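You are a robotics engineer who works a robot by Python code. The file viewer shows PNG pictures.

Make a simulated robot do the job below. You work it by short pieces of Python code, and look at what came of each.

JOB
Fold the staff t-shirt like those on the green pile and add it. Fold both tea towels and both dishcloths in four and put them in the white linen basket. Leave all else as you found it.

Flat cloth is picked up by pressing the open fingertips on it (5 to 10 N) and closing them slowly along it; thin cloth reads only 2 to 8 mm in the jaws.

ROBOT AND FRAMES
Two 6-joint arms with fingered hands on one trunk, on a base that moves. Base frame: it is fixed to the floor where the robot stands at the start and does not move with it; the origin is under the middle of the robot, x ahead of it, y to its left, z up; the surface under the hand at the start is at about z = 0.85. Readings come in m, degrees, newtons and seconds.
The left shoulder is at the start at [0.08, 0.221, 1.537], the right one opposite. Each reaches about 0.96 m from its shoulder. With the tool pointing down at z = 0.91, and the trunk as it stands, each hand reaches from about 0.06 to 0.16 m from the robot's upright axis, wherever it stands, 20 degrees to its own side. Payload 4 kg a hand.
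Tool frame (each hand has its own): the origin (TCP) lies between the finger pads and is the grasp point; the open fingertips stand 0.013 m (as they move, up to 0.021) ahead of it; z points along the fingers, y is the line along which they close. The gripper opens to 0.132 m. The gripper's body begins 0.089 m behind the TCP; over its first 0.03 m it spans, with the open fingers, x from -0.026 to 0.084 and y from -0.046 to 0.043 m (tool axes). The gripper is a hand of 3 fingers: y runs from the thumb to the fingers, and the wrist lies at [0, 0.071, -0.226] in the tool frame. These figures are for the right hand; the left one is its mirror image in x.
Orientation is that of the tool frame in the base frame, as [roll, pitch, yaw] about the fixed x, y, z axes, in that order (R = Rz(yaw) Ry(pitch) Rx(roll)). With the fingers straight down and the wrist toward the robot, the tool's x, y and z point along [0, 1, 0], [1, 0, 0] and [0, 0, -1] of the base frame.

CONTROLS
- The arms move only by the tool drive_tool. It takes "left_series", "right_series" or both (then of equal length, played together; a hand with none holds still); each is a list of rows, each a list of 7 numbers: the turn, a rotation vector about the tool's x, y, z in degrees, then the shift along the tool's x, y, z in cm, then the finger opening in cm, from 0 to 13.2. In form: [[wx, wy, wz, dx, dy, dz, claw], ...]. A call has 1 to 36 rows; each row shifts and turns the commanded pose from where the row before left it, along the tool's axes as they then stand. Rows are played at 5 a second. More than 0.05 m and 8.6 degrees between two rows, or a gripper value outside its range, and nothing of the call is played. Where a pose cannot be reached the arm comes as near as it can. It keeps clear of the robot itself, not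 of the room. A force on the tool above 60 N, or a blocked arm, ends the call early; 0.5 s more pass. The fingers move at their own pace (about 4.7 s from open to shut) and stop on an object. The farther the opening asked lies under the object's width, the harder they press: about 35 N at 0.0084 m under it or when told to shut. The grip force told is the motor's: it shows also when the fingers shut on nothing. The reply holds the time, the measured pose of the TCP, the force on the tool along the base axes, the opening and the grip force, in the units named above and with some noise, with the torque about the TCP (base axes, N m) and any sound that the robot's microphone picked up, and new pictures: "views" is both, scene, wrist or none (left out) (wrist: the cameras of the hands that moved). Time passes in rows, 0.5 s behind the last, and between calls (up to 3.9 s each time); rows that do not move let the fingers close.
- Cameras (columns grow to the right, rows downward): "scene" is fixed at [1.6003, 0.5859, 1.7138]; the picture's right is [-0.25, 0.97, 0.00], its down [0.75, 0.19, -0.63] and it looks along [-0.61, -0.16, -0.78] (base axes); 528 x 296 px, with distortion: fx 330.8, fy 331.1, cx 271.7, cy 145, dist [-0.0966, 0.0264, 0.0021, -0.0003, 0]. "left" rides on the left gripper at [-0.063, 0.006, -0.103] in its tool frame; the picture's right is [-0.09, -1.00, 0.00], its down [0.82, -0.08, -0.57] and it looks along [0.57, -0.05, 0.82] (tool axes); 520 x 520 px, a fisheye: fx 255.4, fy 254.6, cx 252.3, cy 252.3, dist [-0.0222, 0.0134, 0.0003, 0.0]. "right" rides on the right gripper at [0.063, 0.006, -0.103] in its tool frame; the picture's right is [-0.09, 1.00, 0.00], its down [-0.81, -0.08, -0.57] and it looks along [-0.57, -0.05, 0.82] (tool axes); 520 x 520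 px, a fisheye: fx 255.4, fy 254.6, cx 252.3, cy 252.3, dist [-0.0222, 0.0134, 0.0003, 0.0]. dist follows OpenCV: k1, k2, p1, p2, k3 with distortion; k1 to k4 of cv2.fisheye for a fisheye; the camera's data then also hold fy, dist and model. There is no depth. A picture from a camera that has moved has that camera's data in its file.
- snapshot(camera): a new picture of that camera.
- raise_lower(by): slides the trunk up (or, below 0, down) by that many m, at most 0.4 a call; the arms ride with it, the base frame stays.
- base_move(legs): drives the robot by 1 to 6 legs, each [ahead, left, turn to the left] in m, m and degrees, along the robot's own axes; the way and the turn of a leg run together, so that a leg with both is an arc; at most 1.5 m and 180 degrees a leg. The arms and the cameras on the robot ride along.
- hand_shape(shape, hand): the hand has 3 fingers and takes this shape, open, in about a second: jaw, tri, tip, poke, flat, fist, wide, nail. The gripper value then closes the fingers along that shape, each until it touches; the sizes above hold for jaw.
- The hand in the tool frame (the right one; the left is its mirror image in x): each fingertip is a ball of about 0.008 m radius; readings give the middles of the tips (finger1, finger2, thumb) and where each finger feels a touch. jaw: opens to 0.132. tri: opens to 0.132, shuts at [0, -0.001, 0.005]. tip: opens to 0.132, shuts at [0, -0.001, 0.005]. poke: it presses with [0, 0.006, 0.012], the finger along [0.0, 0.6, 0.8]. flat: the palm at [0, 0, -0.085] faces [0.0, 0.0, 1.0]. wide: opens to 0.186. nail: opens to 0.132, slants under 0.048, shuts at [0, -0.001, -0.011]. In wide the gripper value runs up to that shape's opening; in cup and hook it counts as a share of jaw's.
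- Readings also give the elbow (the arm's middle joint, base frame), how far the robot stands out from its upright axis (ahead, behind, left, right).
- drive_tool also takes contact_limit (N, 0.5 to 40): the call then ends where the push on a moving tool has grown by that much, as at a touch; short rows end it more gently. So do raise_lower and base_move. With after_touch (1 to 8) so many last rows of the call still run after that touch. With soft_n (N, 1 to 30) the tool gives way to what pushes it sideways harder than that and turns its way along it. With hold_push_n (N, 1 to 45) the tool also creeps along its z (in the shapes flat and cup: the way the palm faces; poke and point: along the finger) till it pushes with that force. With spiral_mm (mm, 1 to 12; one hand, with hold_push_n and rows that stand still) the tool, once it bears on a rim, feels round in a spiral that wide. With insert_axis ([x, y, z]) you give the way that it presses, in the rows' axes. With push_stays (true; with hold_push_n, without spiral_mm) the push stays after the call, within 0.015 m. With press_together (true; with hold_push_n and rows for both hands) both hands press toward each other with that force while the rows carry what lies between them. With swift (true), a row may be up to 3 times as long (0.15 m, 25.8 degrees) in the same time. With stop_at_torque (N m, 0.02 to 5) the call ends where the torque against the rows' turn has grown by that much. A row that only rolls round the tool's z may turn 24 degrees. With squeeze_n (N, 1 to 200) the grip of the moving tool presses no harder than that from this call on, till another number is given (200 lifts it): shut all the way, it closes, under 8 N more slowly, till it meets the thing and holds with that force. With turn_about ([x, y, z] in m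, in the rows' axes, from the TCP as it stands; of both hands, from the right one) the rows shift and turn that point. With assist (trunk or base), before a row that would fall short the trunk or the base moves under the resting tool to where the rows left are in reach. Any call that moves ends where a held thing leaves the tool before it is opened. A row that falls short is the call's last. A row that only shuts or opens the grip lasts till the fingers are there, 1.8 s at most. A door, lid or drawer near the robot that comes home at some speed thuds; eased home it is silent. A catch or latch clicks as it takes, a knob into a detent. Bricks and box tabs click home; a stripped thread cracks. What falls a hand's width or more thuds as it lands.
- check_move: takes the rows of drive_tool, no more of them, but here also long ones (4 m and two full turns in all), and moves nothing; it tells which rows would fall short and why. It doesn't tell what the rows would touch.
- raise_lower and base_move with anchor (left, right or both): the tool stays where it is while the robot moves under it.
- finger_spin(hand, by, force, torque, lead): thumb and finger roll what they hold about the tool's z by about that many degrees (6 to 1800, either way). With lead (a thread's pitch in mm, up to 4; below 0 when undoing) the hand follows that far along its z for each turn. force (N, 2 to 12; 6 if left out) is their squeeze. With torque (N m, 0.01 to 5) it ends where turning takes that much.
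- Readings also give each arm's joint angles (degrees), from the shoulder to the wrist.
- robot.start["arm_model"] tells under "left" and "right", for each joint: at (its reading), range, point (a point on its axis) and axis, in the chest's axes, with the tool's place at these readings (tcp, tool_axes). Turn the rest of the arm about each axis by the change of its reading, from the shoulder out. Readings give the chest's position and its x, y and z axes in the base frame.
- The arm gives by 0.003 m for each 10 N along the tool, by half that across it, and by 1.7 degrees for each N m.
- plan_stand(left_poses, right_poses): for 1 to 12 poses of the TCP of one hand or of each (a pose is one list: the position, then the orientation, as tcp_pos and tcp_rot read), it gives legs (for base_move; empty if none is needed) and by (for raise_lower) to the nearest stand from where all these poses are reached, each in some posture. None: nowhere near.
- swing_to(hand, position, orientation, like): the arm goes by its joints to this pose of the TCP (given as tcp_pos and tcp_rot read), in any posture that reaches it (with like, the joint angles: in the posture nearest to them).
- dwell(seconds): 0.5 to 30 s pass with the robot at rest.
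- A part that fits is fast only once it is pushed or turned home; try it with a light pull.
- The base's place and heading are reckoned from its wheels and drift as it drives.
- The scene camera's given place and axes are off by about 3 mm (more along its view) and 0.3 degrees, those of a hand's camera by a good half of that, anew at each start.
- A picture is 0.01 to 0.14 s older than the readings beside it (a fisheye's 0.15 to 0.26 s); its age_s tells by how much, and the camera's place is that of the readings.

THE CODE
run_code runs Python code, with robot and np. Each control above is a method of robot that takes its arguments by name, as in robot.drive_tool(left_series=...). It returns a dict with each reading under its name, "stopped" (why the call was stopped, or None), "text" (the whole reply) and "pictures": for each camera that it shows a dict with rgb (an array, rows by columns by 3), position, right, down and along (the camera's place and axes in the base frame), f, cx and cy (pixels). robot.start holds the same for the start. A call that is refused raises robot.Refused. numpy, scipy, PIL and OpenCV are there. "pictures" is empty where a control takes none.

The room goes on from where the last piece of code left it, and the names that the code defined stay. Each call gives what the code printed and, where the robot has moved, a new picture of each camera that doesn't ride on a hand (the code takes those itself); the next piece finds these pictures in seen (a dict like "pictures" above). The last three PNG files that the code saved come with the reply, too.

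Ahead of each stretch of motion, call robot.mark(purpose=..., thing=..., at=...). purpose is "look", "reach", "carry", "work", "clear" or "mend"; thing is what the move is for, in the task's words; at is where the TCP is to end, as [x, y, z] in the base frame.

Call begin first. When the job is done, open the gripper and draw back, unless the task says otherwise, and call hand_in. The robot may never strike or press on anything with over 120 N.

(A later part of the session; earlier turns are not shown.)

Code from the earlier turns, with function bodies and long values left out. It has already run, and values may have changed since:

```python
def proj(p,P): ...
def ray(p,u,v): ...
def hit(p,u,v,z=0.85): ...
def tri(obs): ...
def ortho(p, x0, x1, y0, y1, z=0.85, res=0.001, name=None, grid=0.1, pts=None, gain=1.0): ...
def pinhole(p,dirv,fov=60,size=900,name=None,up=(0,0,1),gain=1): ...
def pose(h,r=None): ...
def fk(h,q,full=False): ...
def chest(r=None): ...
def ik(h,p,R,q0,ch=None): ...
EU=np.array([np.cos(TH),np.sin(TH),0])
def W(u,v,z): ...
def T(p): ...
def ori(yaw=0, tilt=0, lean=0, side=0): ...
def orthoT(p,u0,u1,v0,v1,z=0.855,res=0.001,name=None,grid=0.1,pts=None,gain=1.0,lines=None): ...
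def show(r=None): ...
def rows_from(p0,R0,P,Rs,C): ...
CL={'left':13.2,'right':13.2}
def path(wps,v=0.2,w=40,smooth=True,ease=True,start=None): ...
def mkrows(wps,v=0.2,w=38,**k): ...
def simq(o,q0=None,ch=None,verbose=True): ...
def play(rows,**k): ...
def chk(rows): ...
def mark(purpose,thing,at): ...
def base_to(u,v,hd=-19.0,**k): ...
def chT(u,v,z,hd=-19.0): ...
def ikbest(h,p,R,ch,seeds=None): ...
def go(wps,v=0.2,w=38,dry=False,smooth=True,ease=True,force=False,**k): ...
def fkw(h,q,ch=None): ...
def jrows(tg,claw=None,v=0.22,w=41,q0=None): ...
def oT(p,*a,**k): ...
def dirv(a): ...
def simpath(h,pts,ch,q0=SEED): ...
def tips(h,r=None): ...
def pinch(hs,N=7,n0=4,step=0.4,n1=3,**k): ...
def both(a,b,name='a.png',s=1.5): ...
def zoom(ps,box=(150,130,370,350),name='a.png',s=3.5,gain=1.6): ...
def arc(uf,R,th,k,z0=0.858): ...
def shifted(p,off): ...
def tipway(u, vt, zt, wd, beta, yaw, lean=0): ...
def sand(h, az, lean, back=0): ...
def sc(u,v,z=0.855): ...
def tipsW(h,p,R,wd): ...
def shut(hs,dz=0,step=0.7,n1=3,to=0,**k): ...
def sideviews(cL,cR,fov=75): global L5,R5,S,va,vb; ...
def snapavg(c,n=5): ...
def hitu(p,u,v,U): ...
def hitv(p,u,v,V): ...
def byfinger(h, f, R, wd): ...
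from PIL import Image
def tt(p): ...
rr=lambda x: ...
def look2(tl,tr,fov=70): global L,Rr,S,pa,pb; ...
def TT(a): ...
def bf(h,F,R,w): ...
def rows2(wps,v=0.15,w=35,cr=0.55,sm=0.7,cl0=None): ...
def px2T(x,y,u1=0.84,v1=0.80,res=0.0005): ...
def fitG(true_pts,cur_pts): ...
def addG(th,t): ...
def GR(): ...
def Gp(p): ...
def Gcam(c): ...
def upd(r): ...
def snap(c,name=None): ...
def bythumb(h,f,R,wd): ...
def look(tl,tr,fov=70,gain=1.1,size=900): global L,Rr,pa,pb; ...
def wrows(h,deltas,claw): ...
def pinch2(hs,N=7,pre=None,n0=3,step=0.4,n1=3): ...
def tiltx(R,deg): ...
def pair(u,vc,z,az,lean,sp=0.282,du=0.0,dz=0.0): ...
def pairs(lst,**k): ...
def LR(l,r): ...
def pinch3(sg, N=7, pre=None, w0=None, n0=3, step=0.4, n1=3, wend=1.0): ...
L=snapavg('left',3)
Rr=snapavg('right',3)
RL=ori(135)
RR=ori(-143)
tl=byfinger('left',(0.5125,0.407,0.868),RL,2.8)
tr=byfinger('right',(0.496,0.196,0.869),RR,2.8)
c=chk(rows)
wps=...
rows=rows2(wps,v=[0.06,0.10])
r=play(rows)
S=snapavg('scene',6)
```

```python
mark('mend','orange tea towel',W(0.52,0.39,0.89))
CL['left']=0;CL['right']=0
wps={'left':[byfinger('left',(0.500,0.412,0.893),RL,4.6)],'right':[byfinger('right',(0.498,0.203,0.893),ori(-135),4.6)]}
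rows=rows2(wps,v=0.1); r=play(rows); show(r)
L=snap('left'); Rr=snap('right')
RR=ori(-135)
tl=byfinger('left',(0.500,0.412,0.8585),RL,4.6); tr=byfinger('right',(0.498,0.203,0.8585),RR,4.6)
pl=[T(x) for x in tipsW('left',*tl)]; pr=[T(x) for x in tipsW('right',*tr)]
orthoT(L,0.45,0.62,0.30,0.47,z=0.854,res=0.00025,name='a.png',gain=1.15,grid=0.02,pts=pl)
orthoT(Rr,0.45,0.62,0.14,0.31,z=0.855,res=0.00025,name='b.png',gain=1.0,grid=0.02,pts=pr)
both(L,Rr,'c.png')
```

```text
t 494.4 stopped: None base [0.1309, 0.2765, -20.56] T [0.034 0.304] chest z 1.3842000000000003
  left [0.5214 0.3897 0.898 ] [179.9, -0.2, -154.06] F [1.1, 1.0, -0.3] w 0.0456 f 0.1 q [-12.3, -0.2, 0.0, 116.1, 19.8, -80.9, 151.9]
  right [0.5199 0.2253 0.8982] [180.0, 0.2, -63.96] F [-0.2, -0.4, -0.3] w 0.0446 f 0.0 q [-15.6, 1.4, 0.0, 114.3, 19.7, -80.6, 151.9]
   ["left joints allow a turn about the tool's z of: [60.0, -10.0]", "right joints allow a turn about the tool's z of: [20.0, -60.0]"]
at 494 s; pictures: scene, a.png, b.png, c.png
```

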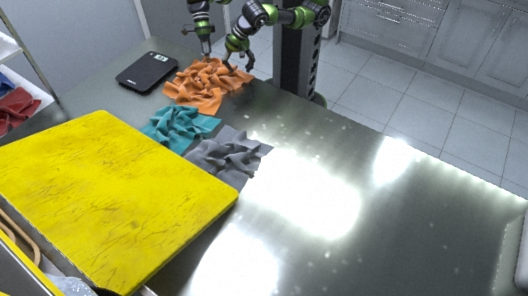

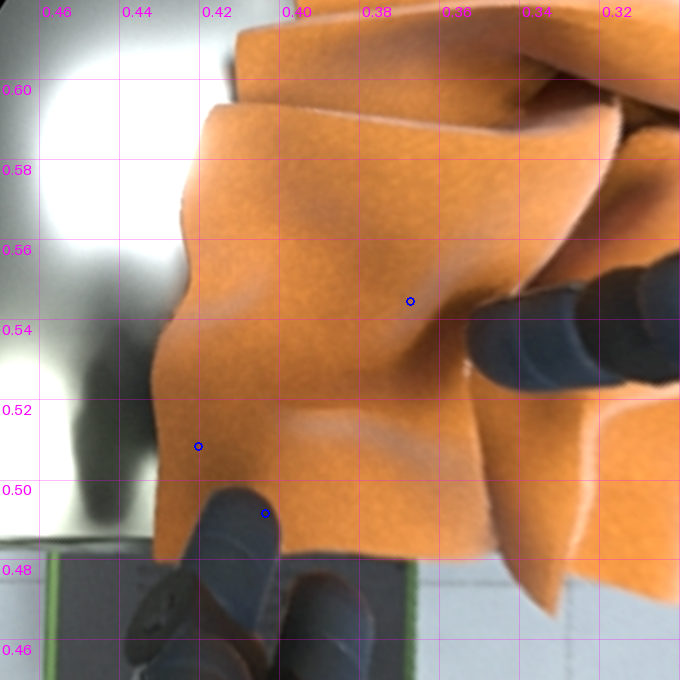

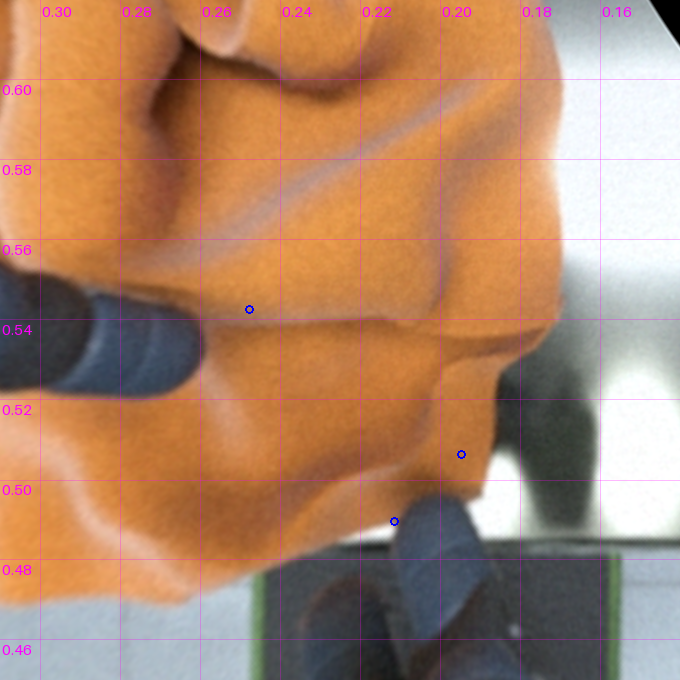

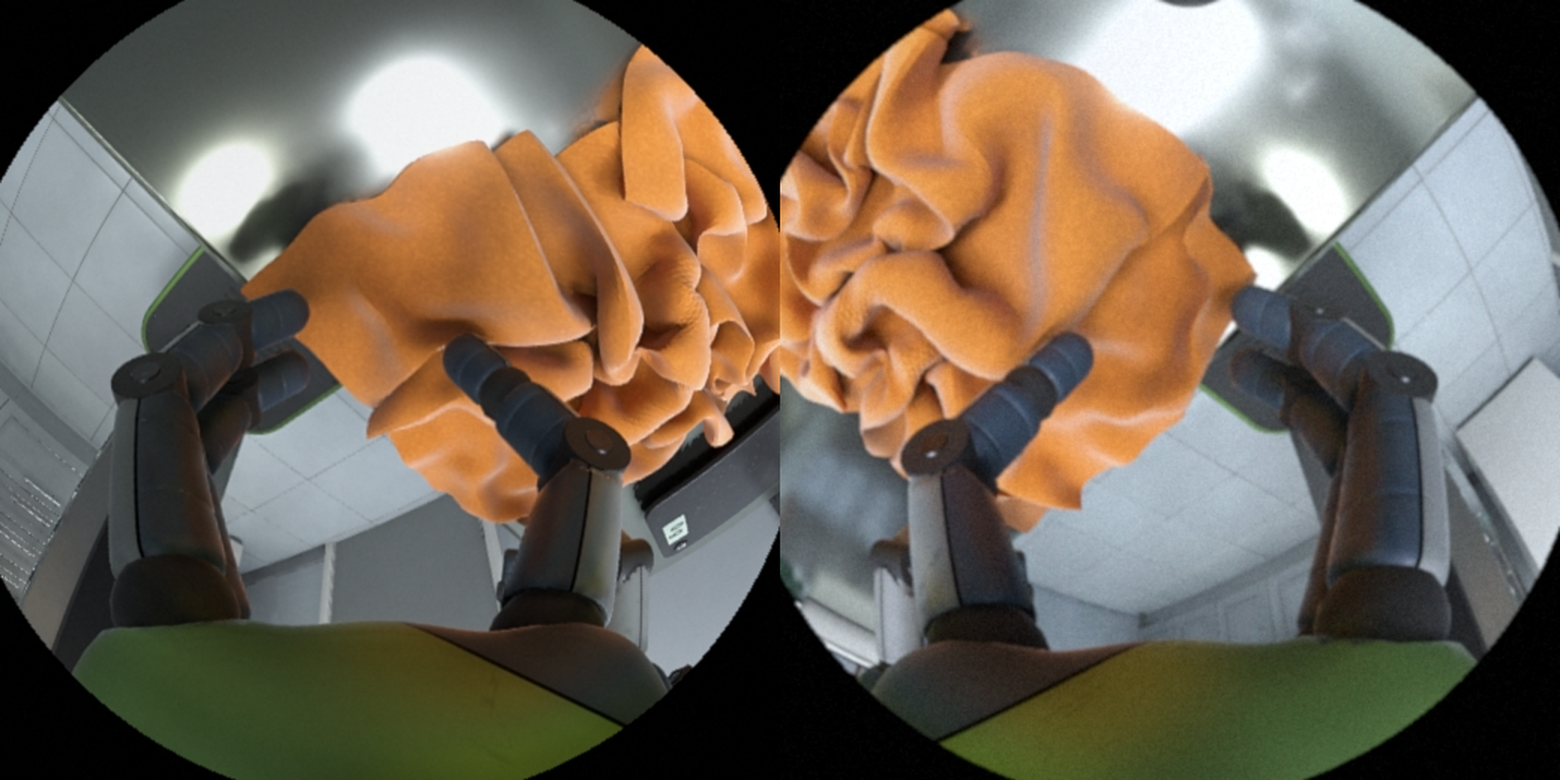

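```python
RR=ori(-105)
tl=byfinger('left',(0.501,0.4115,0.868),RL,4.6); tr=byfinger('right',(0.511,0.2035,0.869),RR,4.6)
print(np.round([T(x) for x in tipsW('right',*tr)],3))
wps={'left':[byfinger('left',(0.501,0.4115,0.885),RL,4.6),tl],'right':[byfinger('right',(0.509,0.2035,0.887),RR,4.6),tr]}
rows=rows2(wps,v=[0.12,0.06]); c=chk(rows)
if 'fall short' not in c['text']:
    r=play(rows); show(r); print(np.round(tips('left'),3),np.round(tips('right'),3))
    r=pinch3({'left':0,'right':0},N=8)
    look((0.523,0.39,0.86),(0.518,0.235,0.86),fov=55,gain=1.2)
```

```text
[[0.523 0.2   0.869]
 [0.499 0.207 0.869]
 [0.527 0.264 0.87 ]]
every row is in reach
left fingertips at the last pose, as now bent (base frame): [[0.663, 0.273, 0.867], [0.643, 0.261, 0.867], [0.685, 0.213, 0.868]]
right fingertips at the last pose, as now bent (base frame): [[0.621, 0.057, 0.867], [0.6, 0.069, 0.867], [0.641, 0.118, 0.869]]
t 496.4 stopped: None base [0.1309, 0.2765, -20.56] T [0.034 0.304] chest z 1.3842000000000003
  left [0.5234 0.3891 0.8728] [-180.0, 0.2, -154.06] F [0.2, 1.3, 0.0] w 0.0456 f 0.0 q [-12.5, -1.2, 0.0, 112.9, 19.7, -76.5, 150.4]
  right [0.5189 0.2339 0.8732] [179.8, 0.0, -34.06] F [-0.5, -0.2, 0.0] w 0.0451 f 0.1 q [-13.3, 4.4, 0.0, 106.6, 34.8, -90.2, 123.4]
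   ["left joints allow a turn about the tool's z of: [70.0, -20.0]", "right joints allow a turn about the tool's z of: [40.0, -40.0]"]
[[0.51  0.419 0.867]
 [0.493 0.402 0.868]
 [0.546 0.366 0.869]] [[0.522 0.201 0.868]
 [0.499 0.207 0.867]
 [0.527 0.265 0.87 ]]
t 504.1 stopped: None base [0.131, 0.2765, -20.56] T [0.034 0.304] chest z 1.3842000000000003
  left [0.5237 0.3889 0.8617] [-179.8, 0.3, -154.06] F [0.5, 2.1, 6.9] w 0.0084 f 34.7 q [-12.5, -1.6, 0.0, 111.2, 19.9, -74.5, 149.6]
  right [0.5196 0.2337 0.8649] [179.8, -0.3, -34.16] F [-0.4, -1.2, 7.5] w 0.011 f 35.1 q [-13.3, 4.2, 0.0, 105.3, 34.7, -88.8, 122.5]
   ['left_mean force: [0.75, 1.4, 6.84]', 'right_mean force: [-0.15, -0.33, 7.07]', "left joints allow a turn about the tool's z of: [70.0, -20.0]", "right joints allow a turn about the tool's z of: [40.0, -40.0]"]
at 504 s; pictures: scene, a.png, b.png
```

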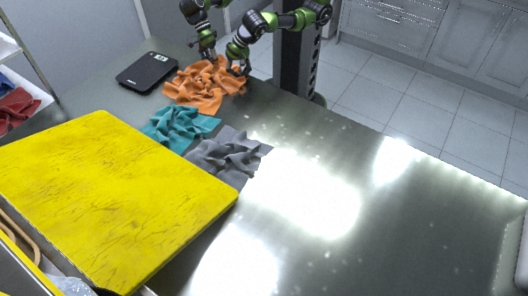

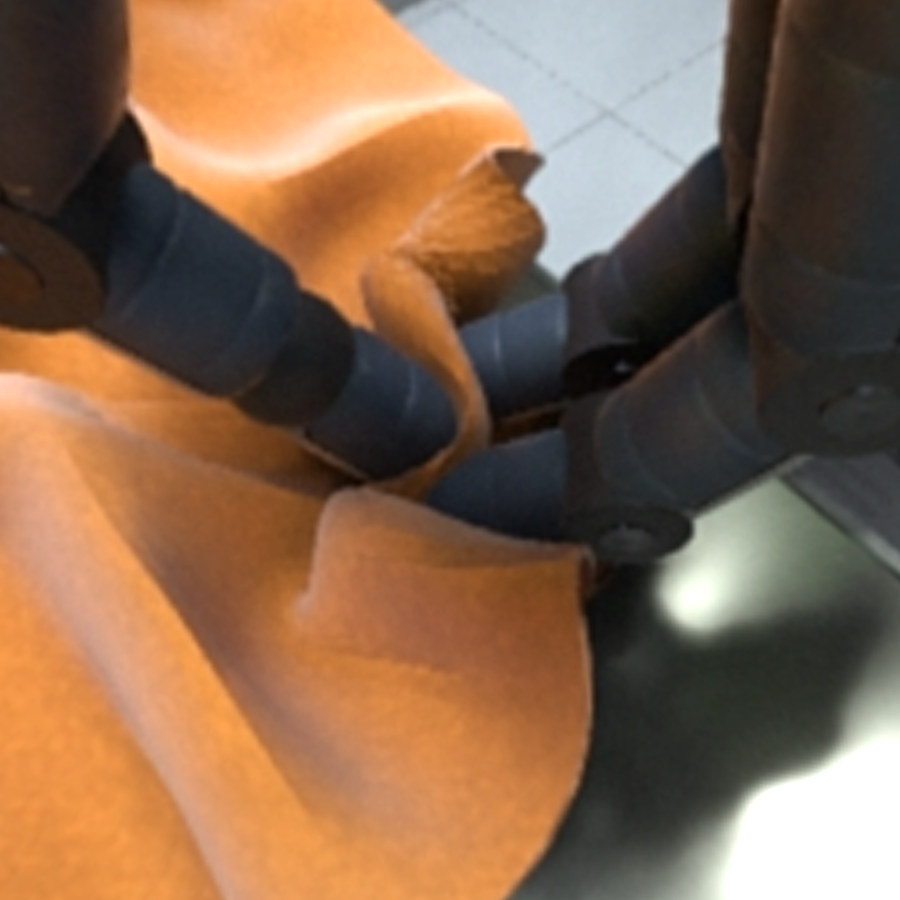

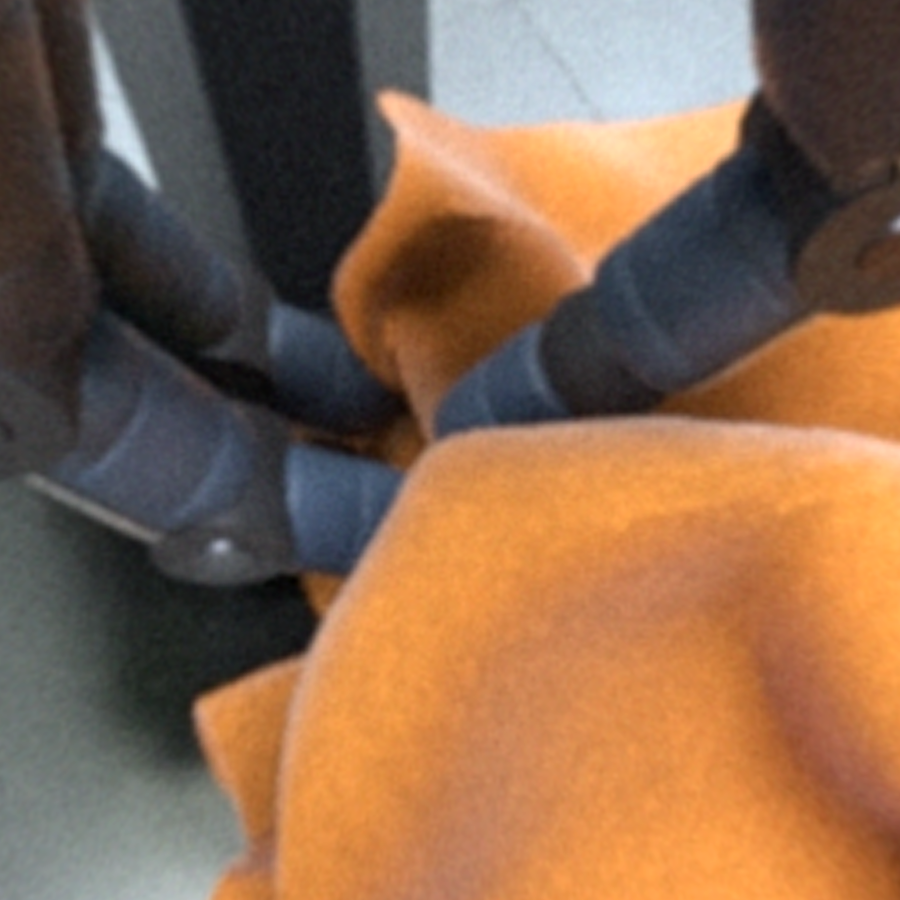

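```python
mark('work','orange tea towel',W(0.60,0.42,1.36))
wps=LR([(0.527,0.390,0.89,45,0),(0.56,0.41,0.98,45,10),(0.59,0.42,1.11,44,30),(0.60,0.42,1.25,44,48),(0.60,0.42,1.36,44,60)],
       [(0.523,0.233,0.893,73,0),(0.56,0.21,0.98,62,10),(0.59,0.195,1.11,54,30),(0.60,0.19,1.25,50,48),(0.60,0.19,1.36,50,60)])
rows=rows2(wps,v=[0.07,0.14,0.17,0.17,0.14]); print(len(rows['left'])); c=chk(rows)
if 'fall short' not in c['text']:
    r=play(rows); show(r)
    S=snapavg('scene',3); Image.fromarray(S['rgb'][0:200,60:380]).resize((1280,800),Image.LANCZOS).save('a.png')
    L=snap('left'); Rr=snap('right'); both(L,Rr,'b.png')
```

```text
19
every row is in reach
left fingertips at the last pose, as now bent (base frame): [[0.76, 0.258, 1.35], [0.74, 0.245, 1.35], [0.752, 0.249, 1.361]]
right fingertips at the last pose, as now bent (base frame): [[0.699, 0.016, 1.347], [0.684, 0.035, 1.345], [0.697, 0.03, 1.363]]
t 508.5 stopped: None base [0.1309, 0.2765, -20.56] T [0.034 0.304] chest z 1.3841000000000003
  left [0.6003 0.4163 1.356 ] [-120.3, -0.1, -153.26] F [-1.6, -11.2, -2.8] w 0.0072 f 34.7 q [10.8, 30.2, 0.0, 140.3, 55.2, -74.6, 172.0]
  right [0.6    0.1932 1.3563] [-120.0, 0.3, -58.36] F [3.7, 12.8, -3.5] w 0.0089 f 35.5 q [10.0, 32.0, 0.0, 134.2, 65.1, -73.8, 167.5]
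   ["left joints allow a turn about the tool's z of: [90.0, 0.0]", "right joints allow a turn about the tool's z of: [0.0, -80.0]"]
at 510 s; pictures: scene, a.png, b.png
```

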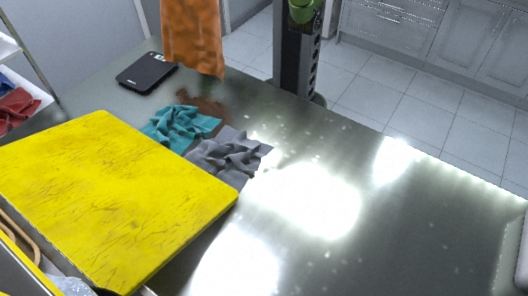

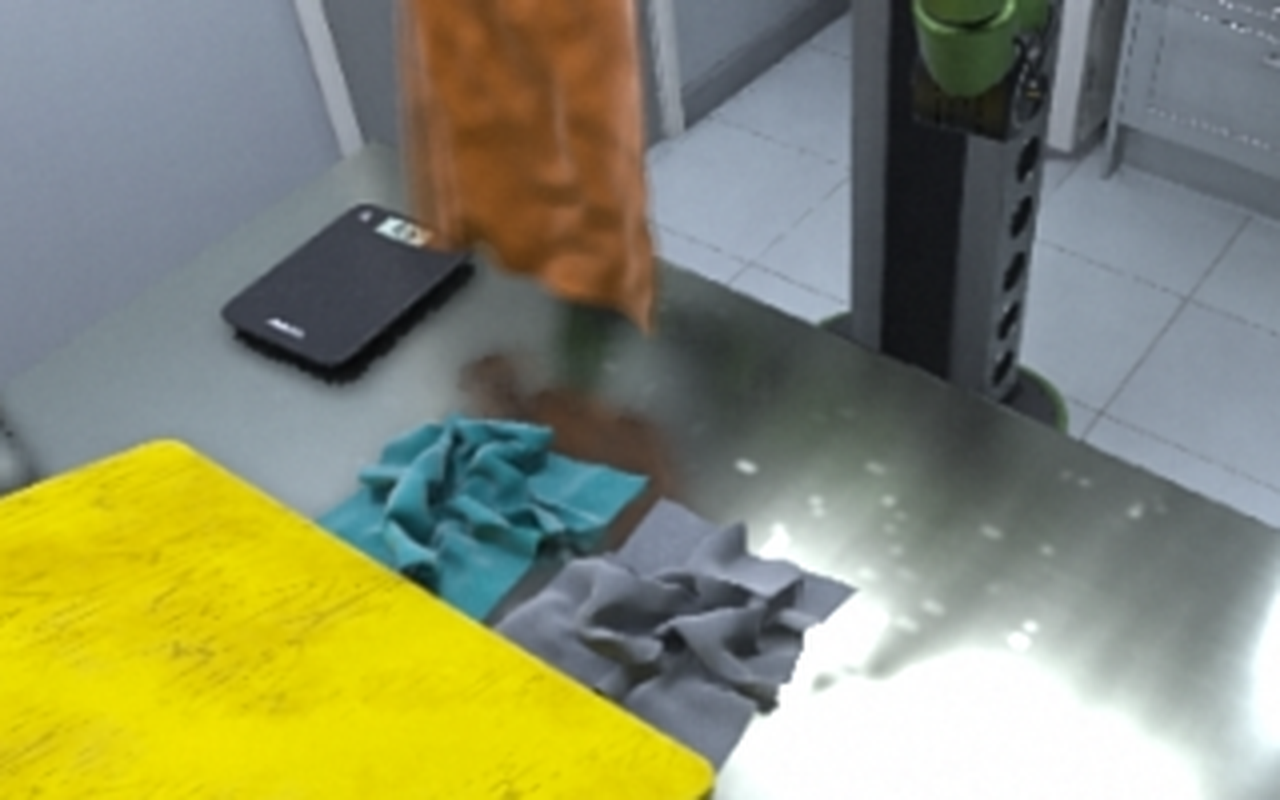

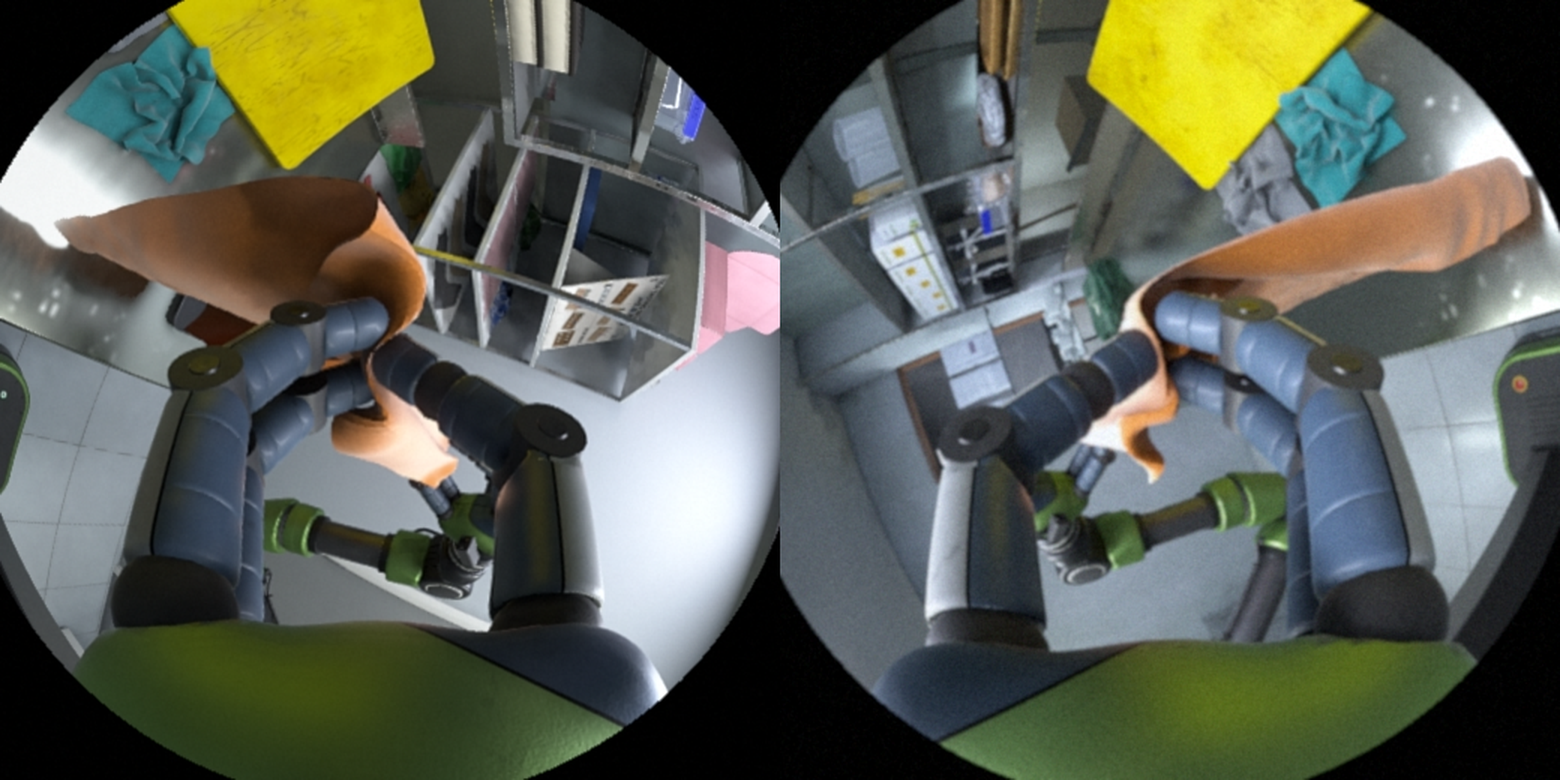

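```python
rows={'left':wrows('left',[(0,-0.0045,0),(0,-0.004,0),(0,0,0)],0),'right':wrows('right',[(0,0.0045,0),(0,0.004,0),(0,0,0)],0)}
r=play(rows); show(r)
S=snap('scene'); Image.fromarray(S['rgb'][0:130,120:280]).resize((1280,1040),Image.LANCZOS).save('a.png')
L=snap('left'); Rr=snap('right')
pa=pinhole(L,W(0.6,0.42,1.1)-np.array(L['position']),fov=80,size=800,name='b.png',gain=1.3,up=EU)
pb=pinhole(Rr,W(0.6,0.19,1.1)-np.array(Rr['position']),fov=80,size=800,name='c.png',gain=1.3,up=EU)
print(tt(L['position']),tt(Rr['position']))
```

```text
t 513.5 stopped: None base [0.1309, 0.2765, -20.56] T [0.034 0.304] chest z 1.3842000000000003
  left [0.601  0.4117 1.356 ] [-120.4, 0.0, -152.96] F [1.7, -0.3, -2.3] w 0.0074 f 34.7 q [9.8, 30.1, 0.0, 140.5, 53.8, -74.6, 172.3]
  right [0.6012 0.1972 1.3561] [-120.1, 0.2, -58.66] F [0.5, 2.8, -3.8] w 0.0089 f 34.9 q [9.2, 32.0, 0.0, 134.3, 64.1, -73.7, 167.5]
   ["left joints allow a turn about the tool's z of: [90.0, 0.0]", "right joints allow a turn about the tool's z of: [0.0, -90.0]"]
[0.579 0.519 1.403] [0.59  0.086 1.402]
at 514 s; pictures: scene, a.png, b.png, c.png
```

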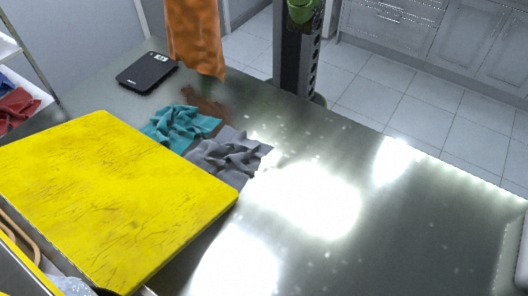

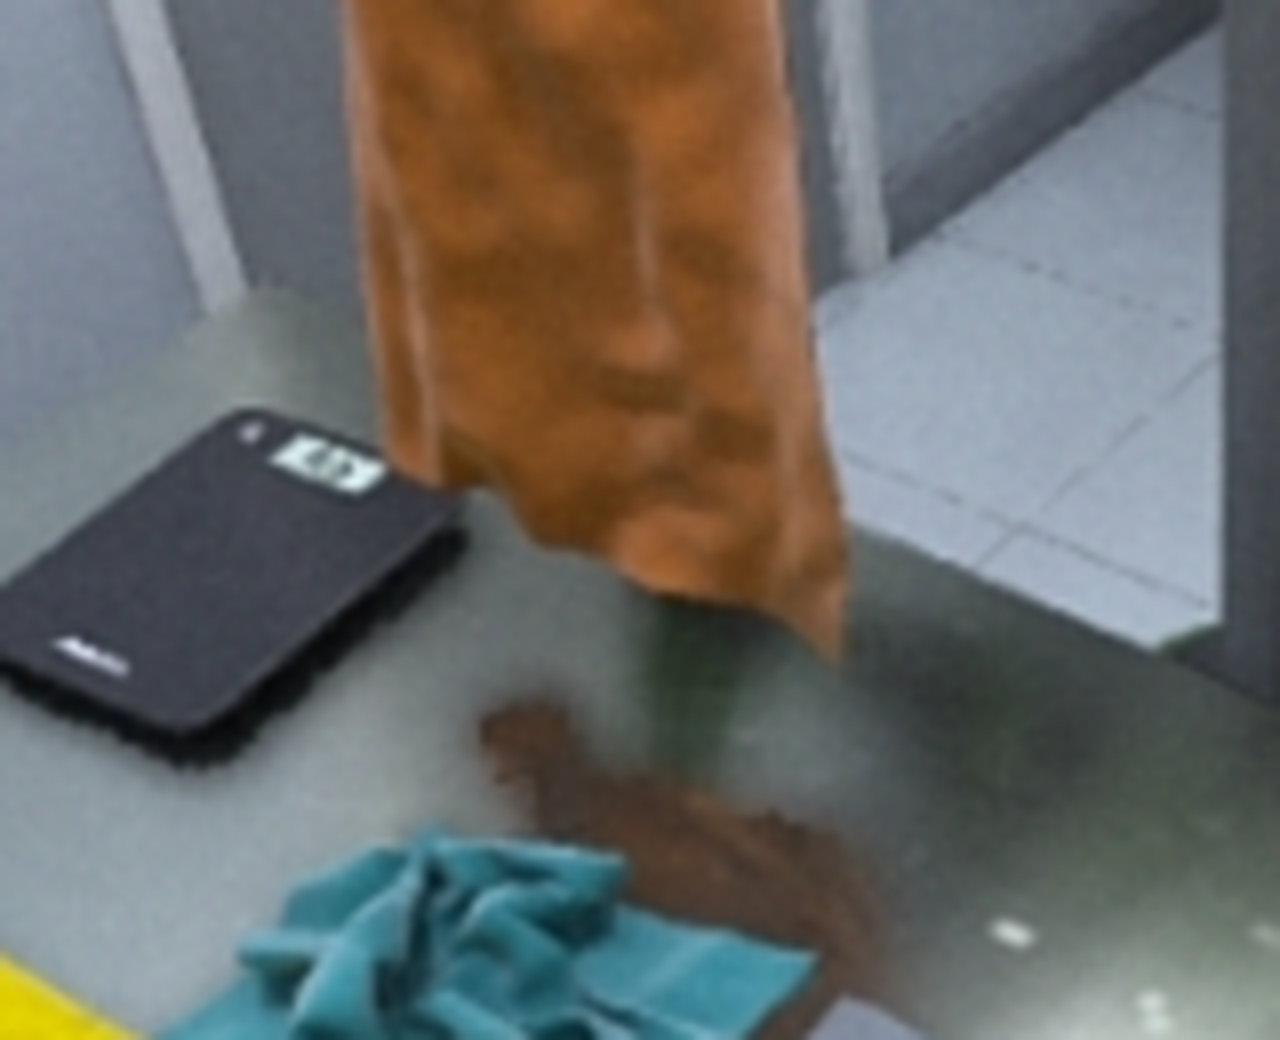

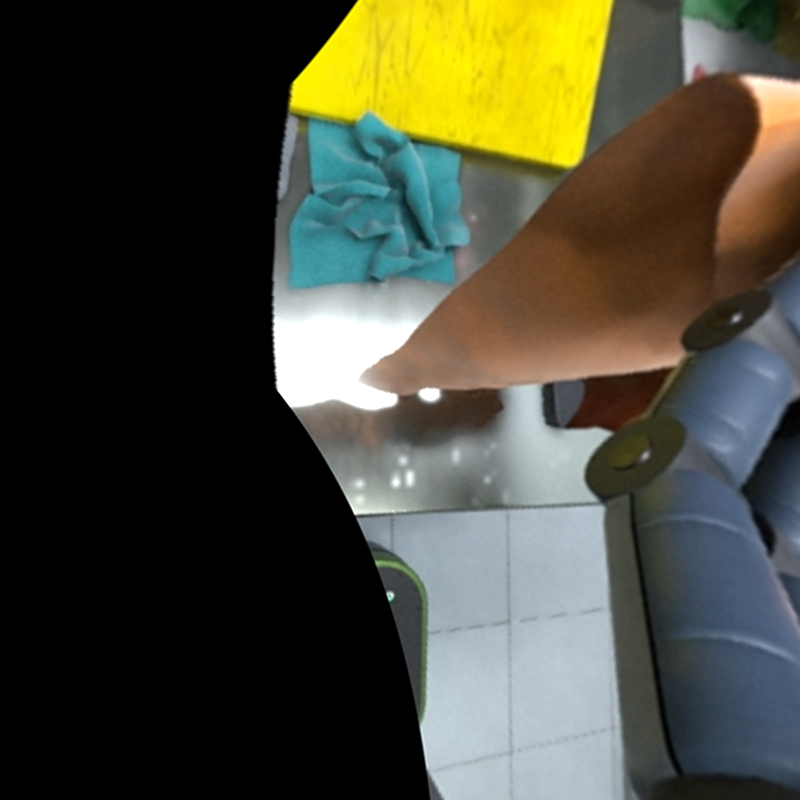

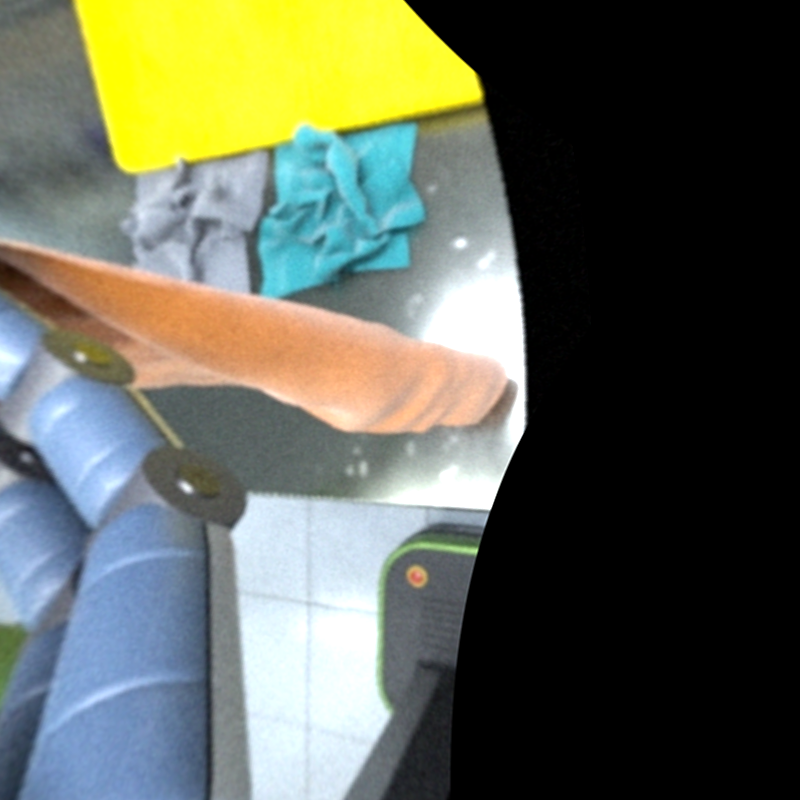

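```python
X,e=tri([(S,224.0,82.7),(pa,360,378)]); print(tt(X),e)
X,e=tri([(S,168.0,57.5),(pb,515,382)]); print(tt(X),e)
for px in [(175,60.5),(181,61),(187,68),(200,73.5),(215,76)]: print(px,np.round(hitu(S,*px,0.61),3))
print(tt(S['position']))
```

```text
[0.634 0.406 0.916] [array([-0.8, -0.2]), array([-2.4,  1.4])]
[0.629 0.127 0.918] [array([ 2. , -0.5]), array([ 5. , -6.9])]
(175, 60.5) [0.61  0.127 0.889]
(181, 61) [0.61  0.165 0.902]
(187, 68) [0.61  0.192 0.877]
(200, 73.5) [0.61  0.263 0.88 ]
(215, 76) [0.61  0.345 0.903]
[1.322 1.075 1.714]
at 514 s; pictures: none, as the robot has not moved
```

```python
mark('carry','orange tea towel',W(0.60,1.09,1.356))
r=base_to(0.04,0.98)
S=snapavg('scene',2); Image.fromarray(S['rgb']).resize((1584,888),Image.LANCZOS).save('a.png')
L=snap('left'); Rr=snap('right'); both(L,Rr,'b.png')
```

```text
t 518.3 stopped: None base [0.3602, 0.9104, -18.76] T [0.044 0.978] chest z 1.3842000000000003
  left [0.6096 1.0953 1.3558] [-120.1, 0.0, -151.16] F [1.6, -0.2, -2.0] w 0.0074 f 34.8 q [9.8, 29.8, 0.0, 140.5, 53.9, -74.1, 172.1]
  right [0.6163 0.8809 1.3555] [-120.1, 0.3, -56.96] F [0.6, 2.7, -3.6] w 0.0089 f 34.7 q [9.3, 31.9, 0.0, 134.3, 64.1, -73.7, 167.5]
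at 520 s; pictures: scene, a.png, b.png
```

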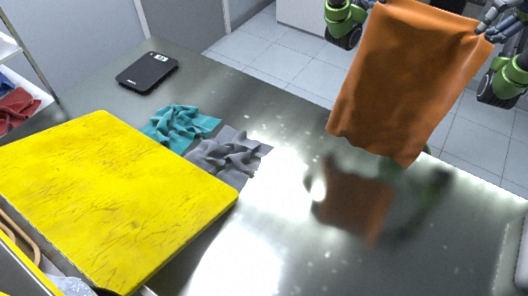

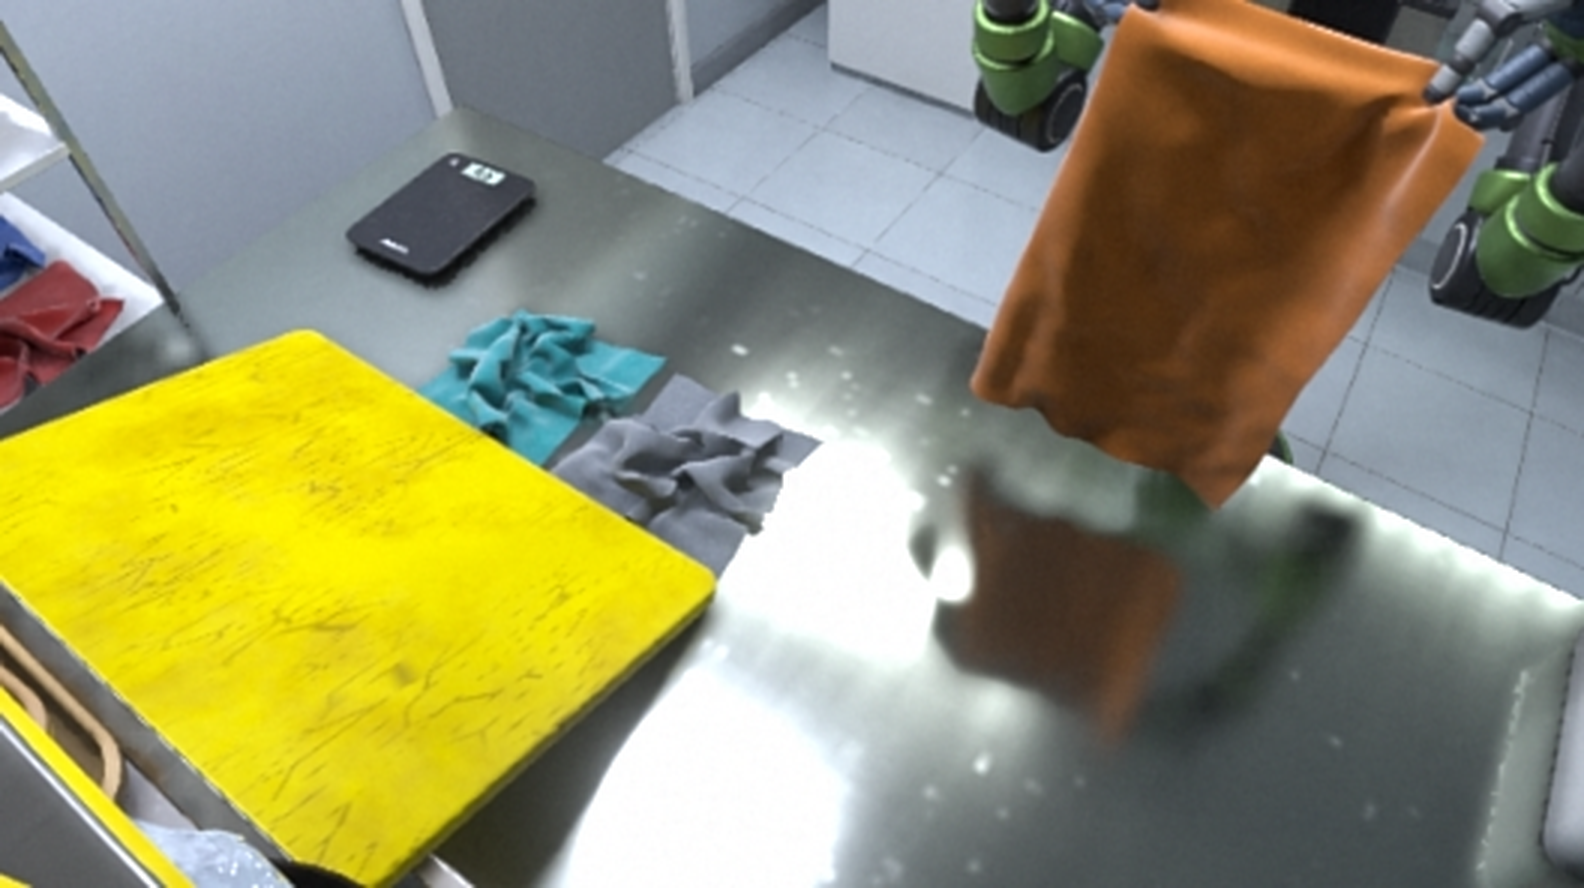

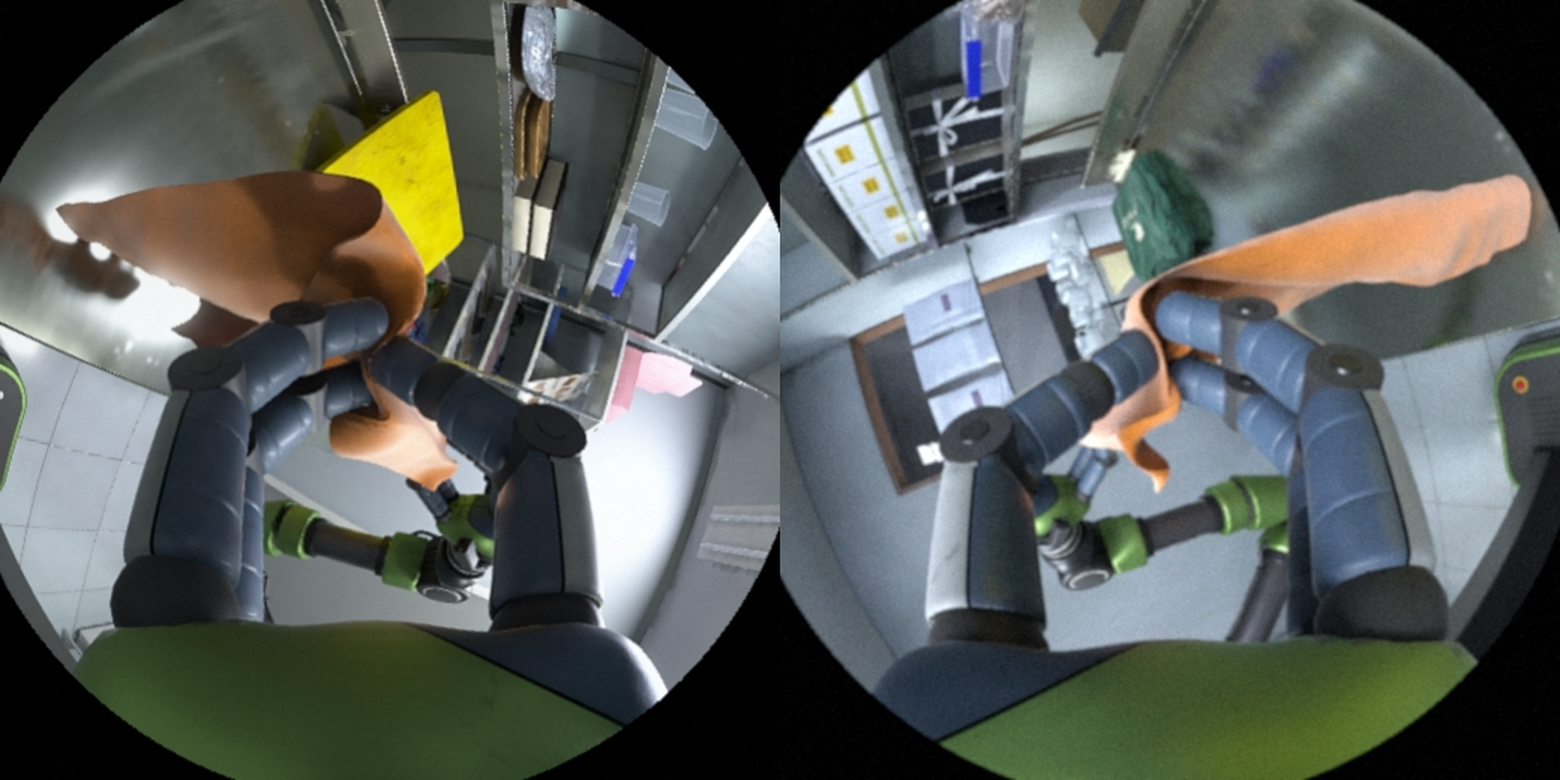

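```python
mark('work','orange tea towel',W(0.81,1.09,1.055))
def P2(lst,vl=1.0935,vr=0.880,da=6):
    return LR([(u,vl,z,a,ln) for u,z,a,ln in lst],[(u,vr,z,a+da,ln) for u,z,a,ln in lst])
wps=P2([(0.545,1.335,44,58),(0.53,1.305,44,56),(0.575,1.275,44,56),(0.69,1.18,44,54),(0.81,1.055,44,50)])
rows=rows2(wps,v=[0.12,0.08,0.10,0.13,0.12]); print(len(rows['left'])); c=chk(rows)
if 'fall short' not in c['text']:
    r=play(rows); show(r)
    S=snapavg('scene',2); Image.fromarray(S['rgb'][60:280,230:528]).resize((1192,880),Image.LANCZOS).save('a.png')
    L=snap('left'); Rr=snap('right'); both(L,Rr,'b.png')
```

```text
22
left hand would fall short: row 2, 3, 4, 5 (row 2: joint 3, 6 at its end (1 is at the shoulder); short by 0.011 m and 1.0 degrees; another posture of the arm reaches the last pose; with assist the robot looks for a place from which the rows are in reach)
right hand would fall short: row 4, 5 (row 4: joint 3, 6 at its end (1 is at the shoulder); short by 0.01 m and 0.0 degrees; another posture of the arm reaches the last pose; with assist the robot looks for a place from which the rows are in reach)
left fingertips at the last pose, as now bent (base frame): [[1.131, 0.86, 1.049], [1.111, 0.847, 1.049], [1.123, 0.85, 1.058]]
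right fingertips at the last pose, as now bent (base frame): [[1.074, 0.635, 1.048], [1.059, 0.654, 1.046], [1.074, 0.649, 1.062]]
at 520 s; pictures: scene
```

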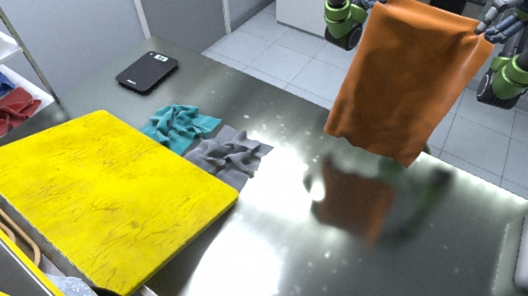

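```python
for lst in ([(0.575,1.325,44,62),(0.565,1.30,44,62),(0.60,1.275,44,60),(0.71,1.18,44,55),(0.83,1.055,44,50)],
            [(0.585,1.325,44,62),(0.58,1.30,44,62),(0.61,1.275,44,60),(0.72,1.18,44,55),(0.835,1.055,44,50)]):
    wps=P2(lst); rows=rows2(wps,v=[0.12,0.08,0.10,0.13,0.12]); c=chk(rows)
    if 'fall short' not in c['text']: break
if 'fall short' not in c['text']:
    r=play(rows); show(r)
    S=snapavg('scene',2); Image.fromarray(S['rgb'][60:280,230:528]).resize((1192,880),Image.LANCZOS).save('a.png')
    L=snap('left'); Rr=snap('right'); both(L,Rr,'b.png')
```

```text
every row is in reach
left fingertips at the last pose, as now bent (base frame): [[1.15, 0.855, 1.05], [1.13, 0.842, 1.049], [1.142, 0.844, 1.059]]
right fingertips at the last pose, as now bent (base frame): [[1.094, 0.63, 1.048], [1.079, 0.649, 1.047], [1.094, 0.645, 1.062]]
t 525.7 stopped: None base [0.3604, 0.9107, -18.76] T [0.044 0.978] chest z 1.3842000000000003
  left [0.8299 1.095  1.0546] [-130.1, 0.1, -153.06] F [1.3, 0.8, -2.2] w 0.0074 f 35.3 q [5.0, 28.1, 0.0, 81.1, 74.2, -51.9, 114.5]
  right [0.8305 0.8825 1.0558] [-129.8, 0.1, -58.66] F [0.5, 1.7, -3.2] w 0.0089 f 34.8 q [4.4, 30.7, 0.0, 76.9, 78.2, -56.3, 111.0]
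   ["left joints allow a turn about the tool's z of: [310.0, -30.0]", "right joints allow a turn about the tool's z of: [40.0, -310.0]"]
at 526 s; pictures: scene, a.png, b.png
```

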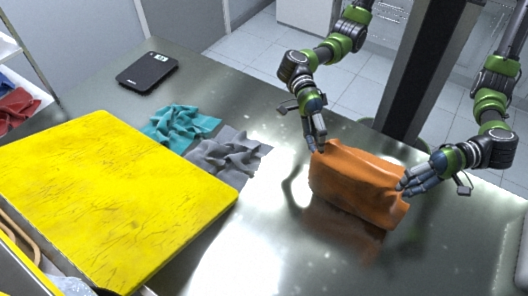

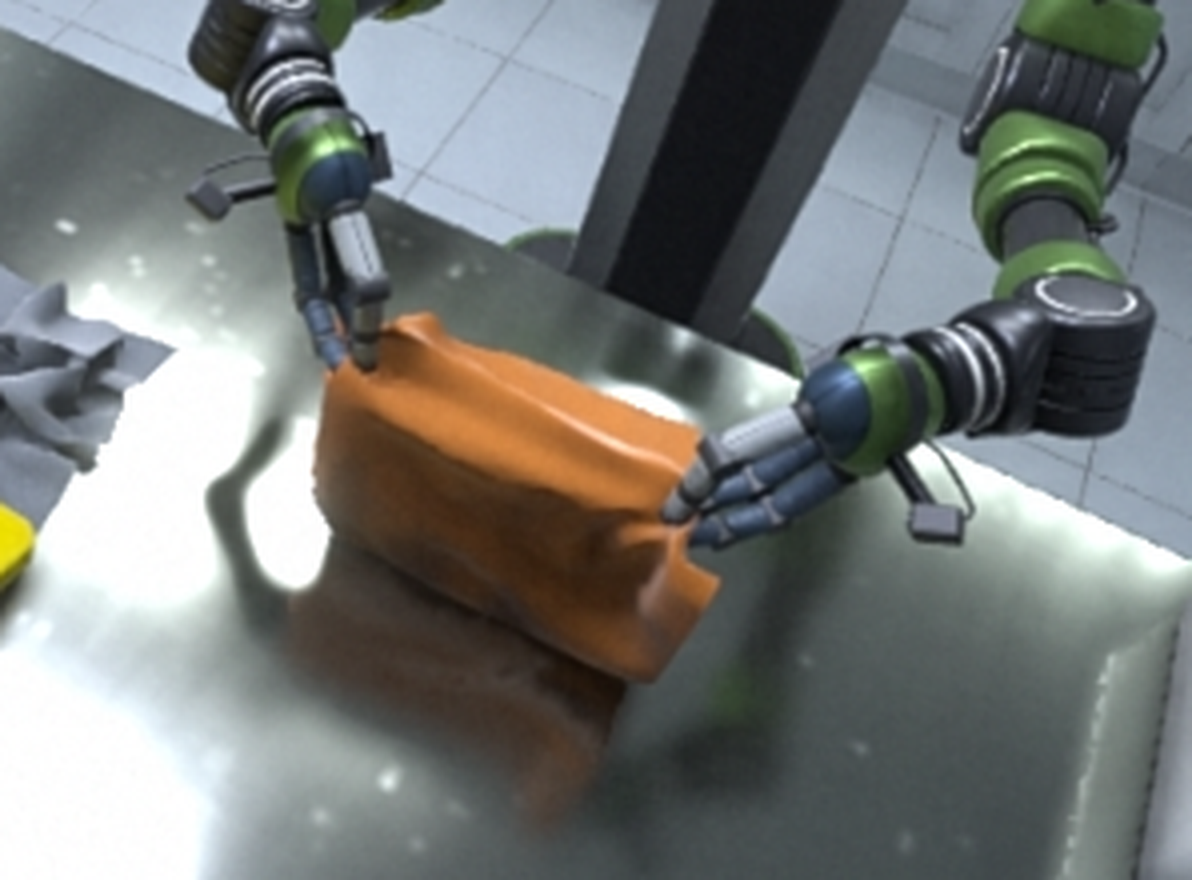

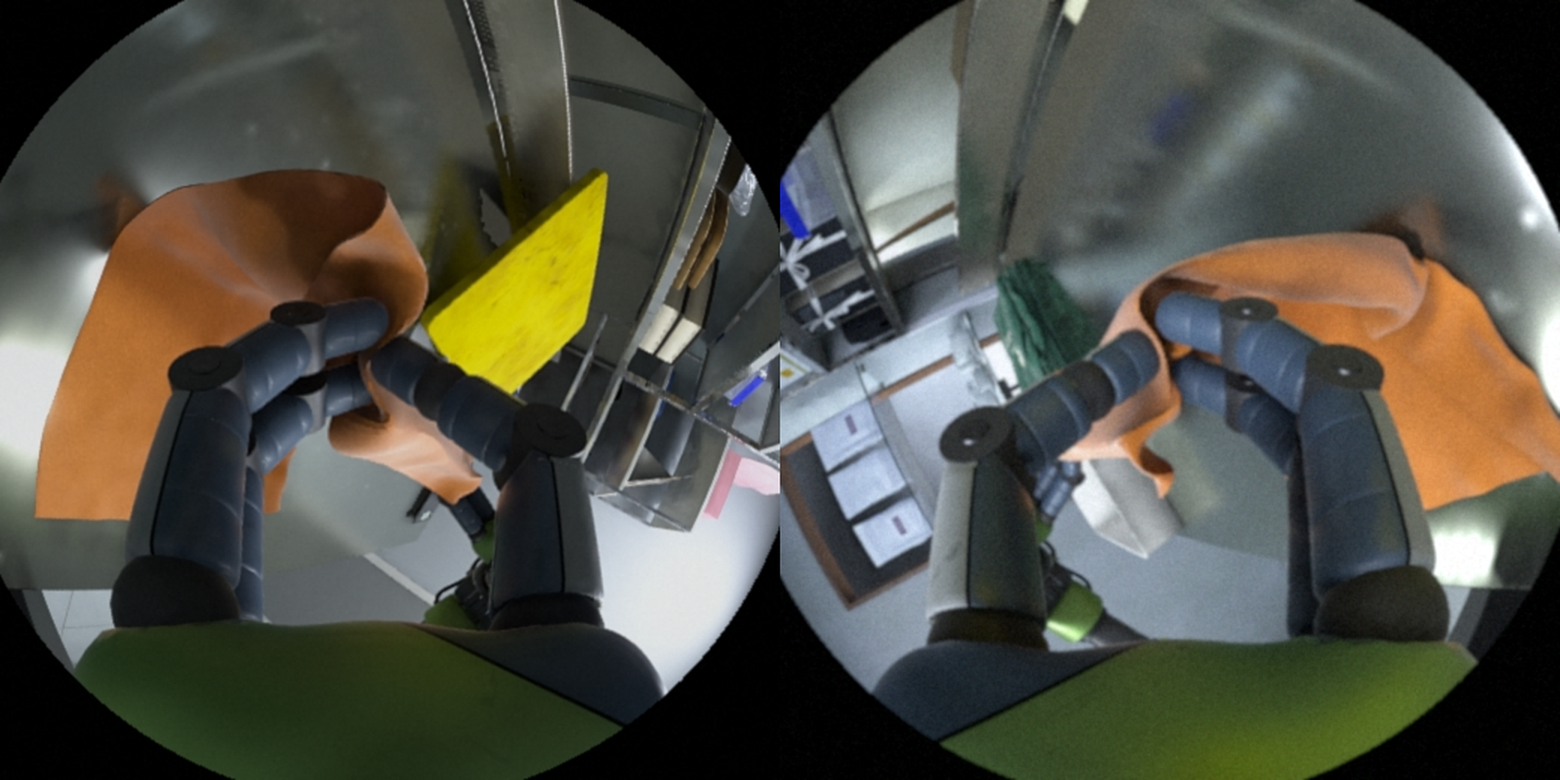

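```python
L=snapavg('left',2); Rr=snapavg('right',2)
i1=orthoT(L,0.45,0.95,0.95,1.25,z=0.852,res=0.0006,gain=1.3,grid=0.05,name='a.png')
i2=orthoT(Rr,0.45,0.95,0.72,1.02,z=0.852,res=0.0006,gain=1.1,grid=0.05,name='b.png')
a=Image.open('a.png'); b=Image.open('b.png'); I=Image.new('RGB',(a.width+b.width,a.height)); I.paste(a,(0,0)); I.paste(b,(a.width,0)); I.save('a.png')
orthoT(S,0.45,0.95,0.72,1.25,z=0.852,res=0.0006,gain=1.1,grid=0.05,name='b.png')
```

```text
at 526 s; pictures: a.png, b.png
```

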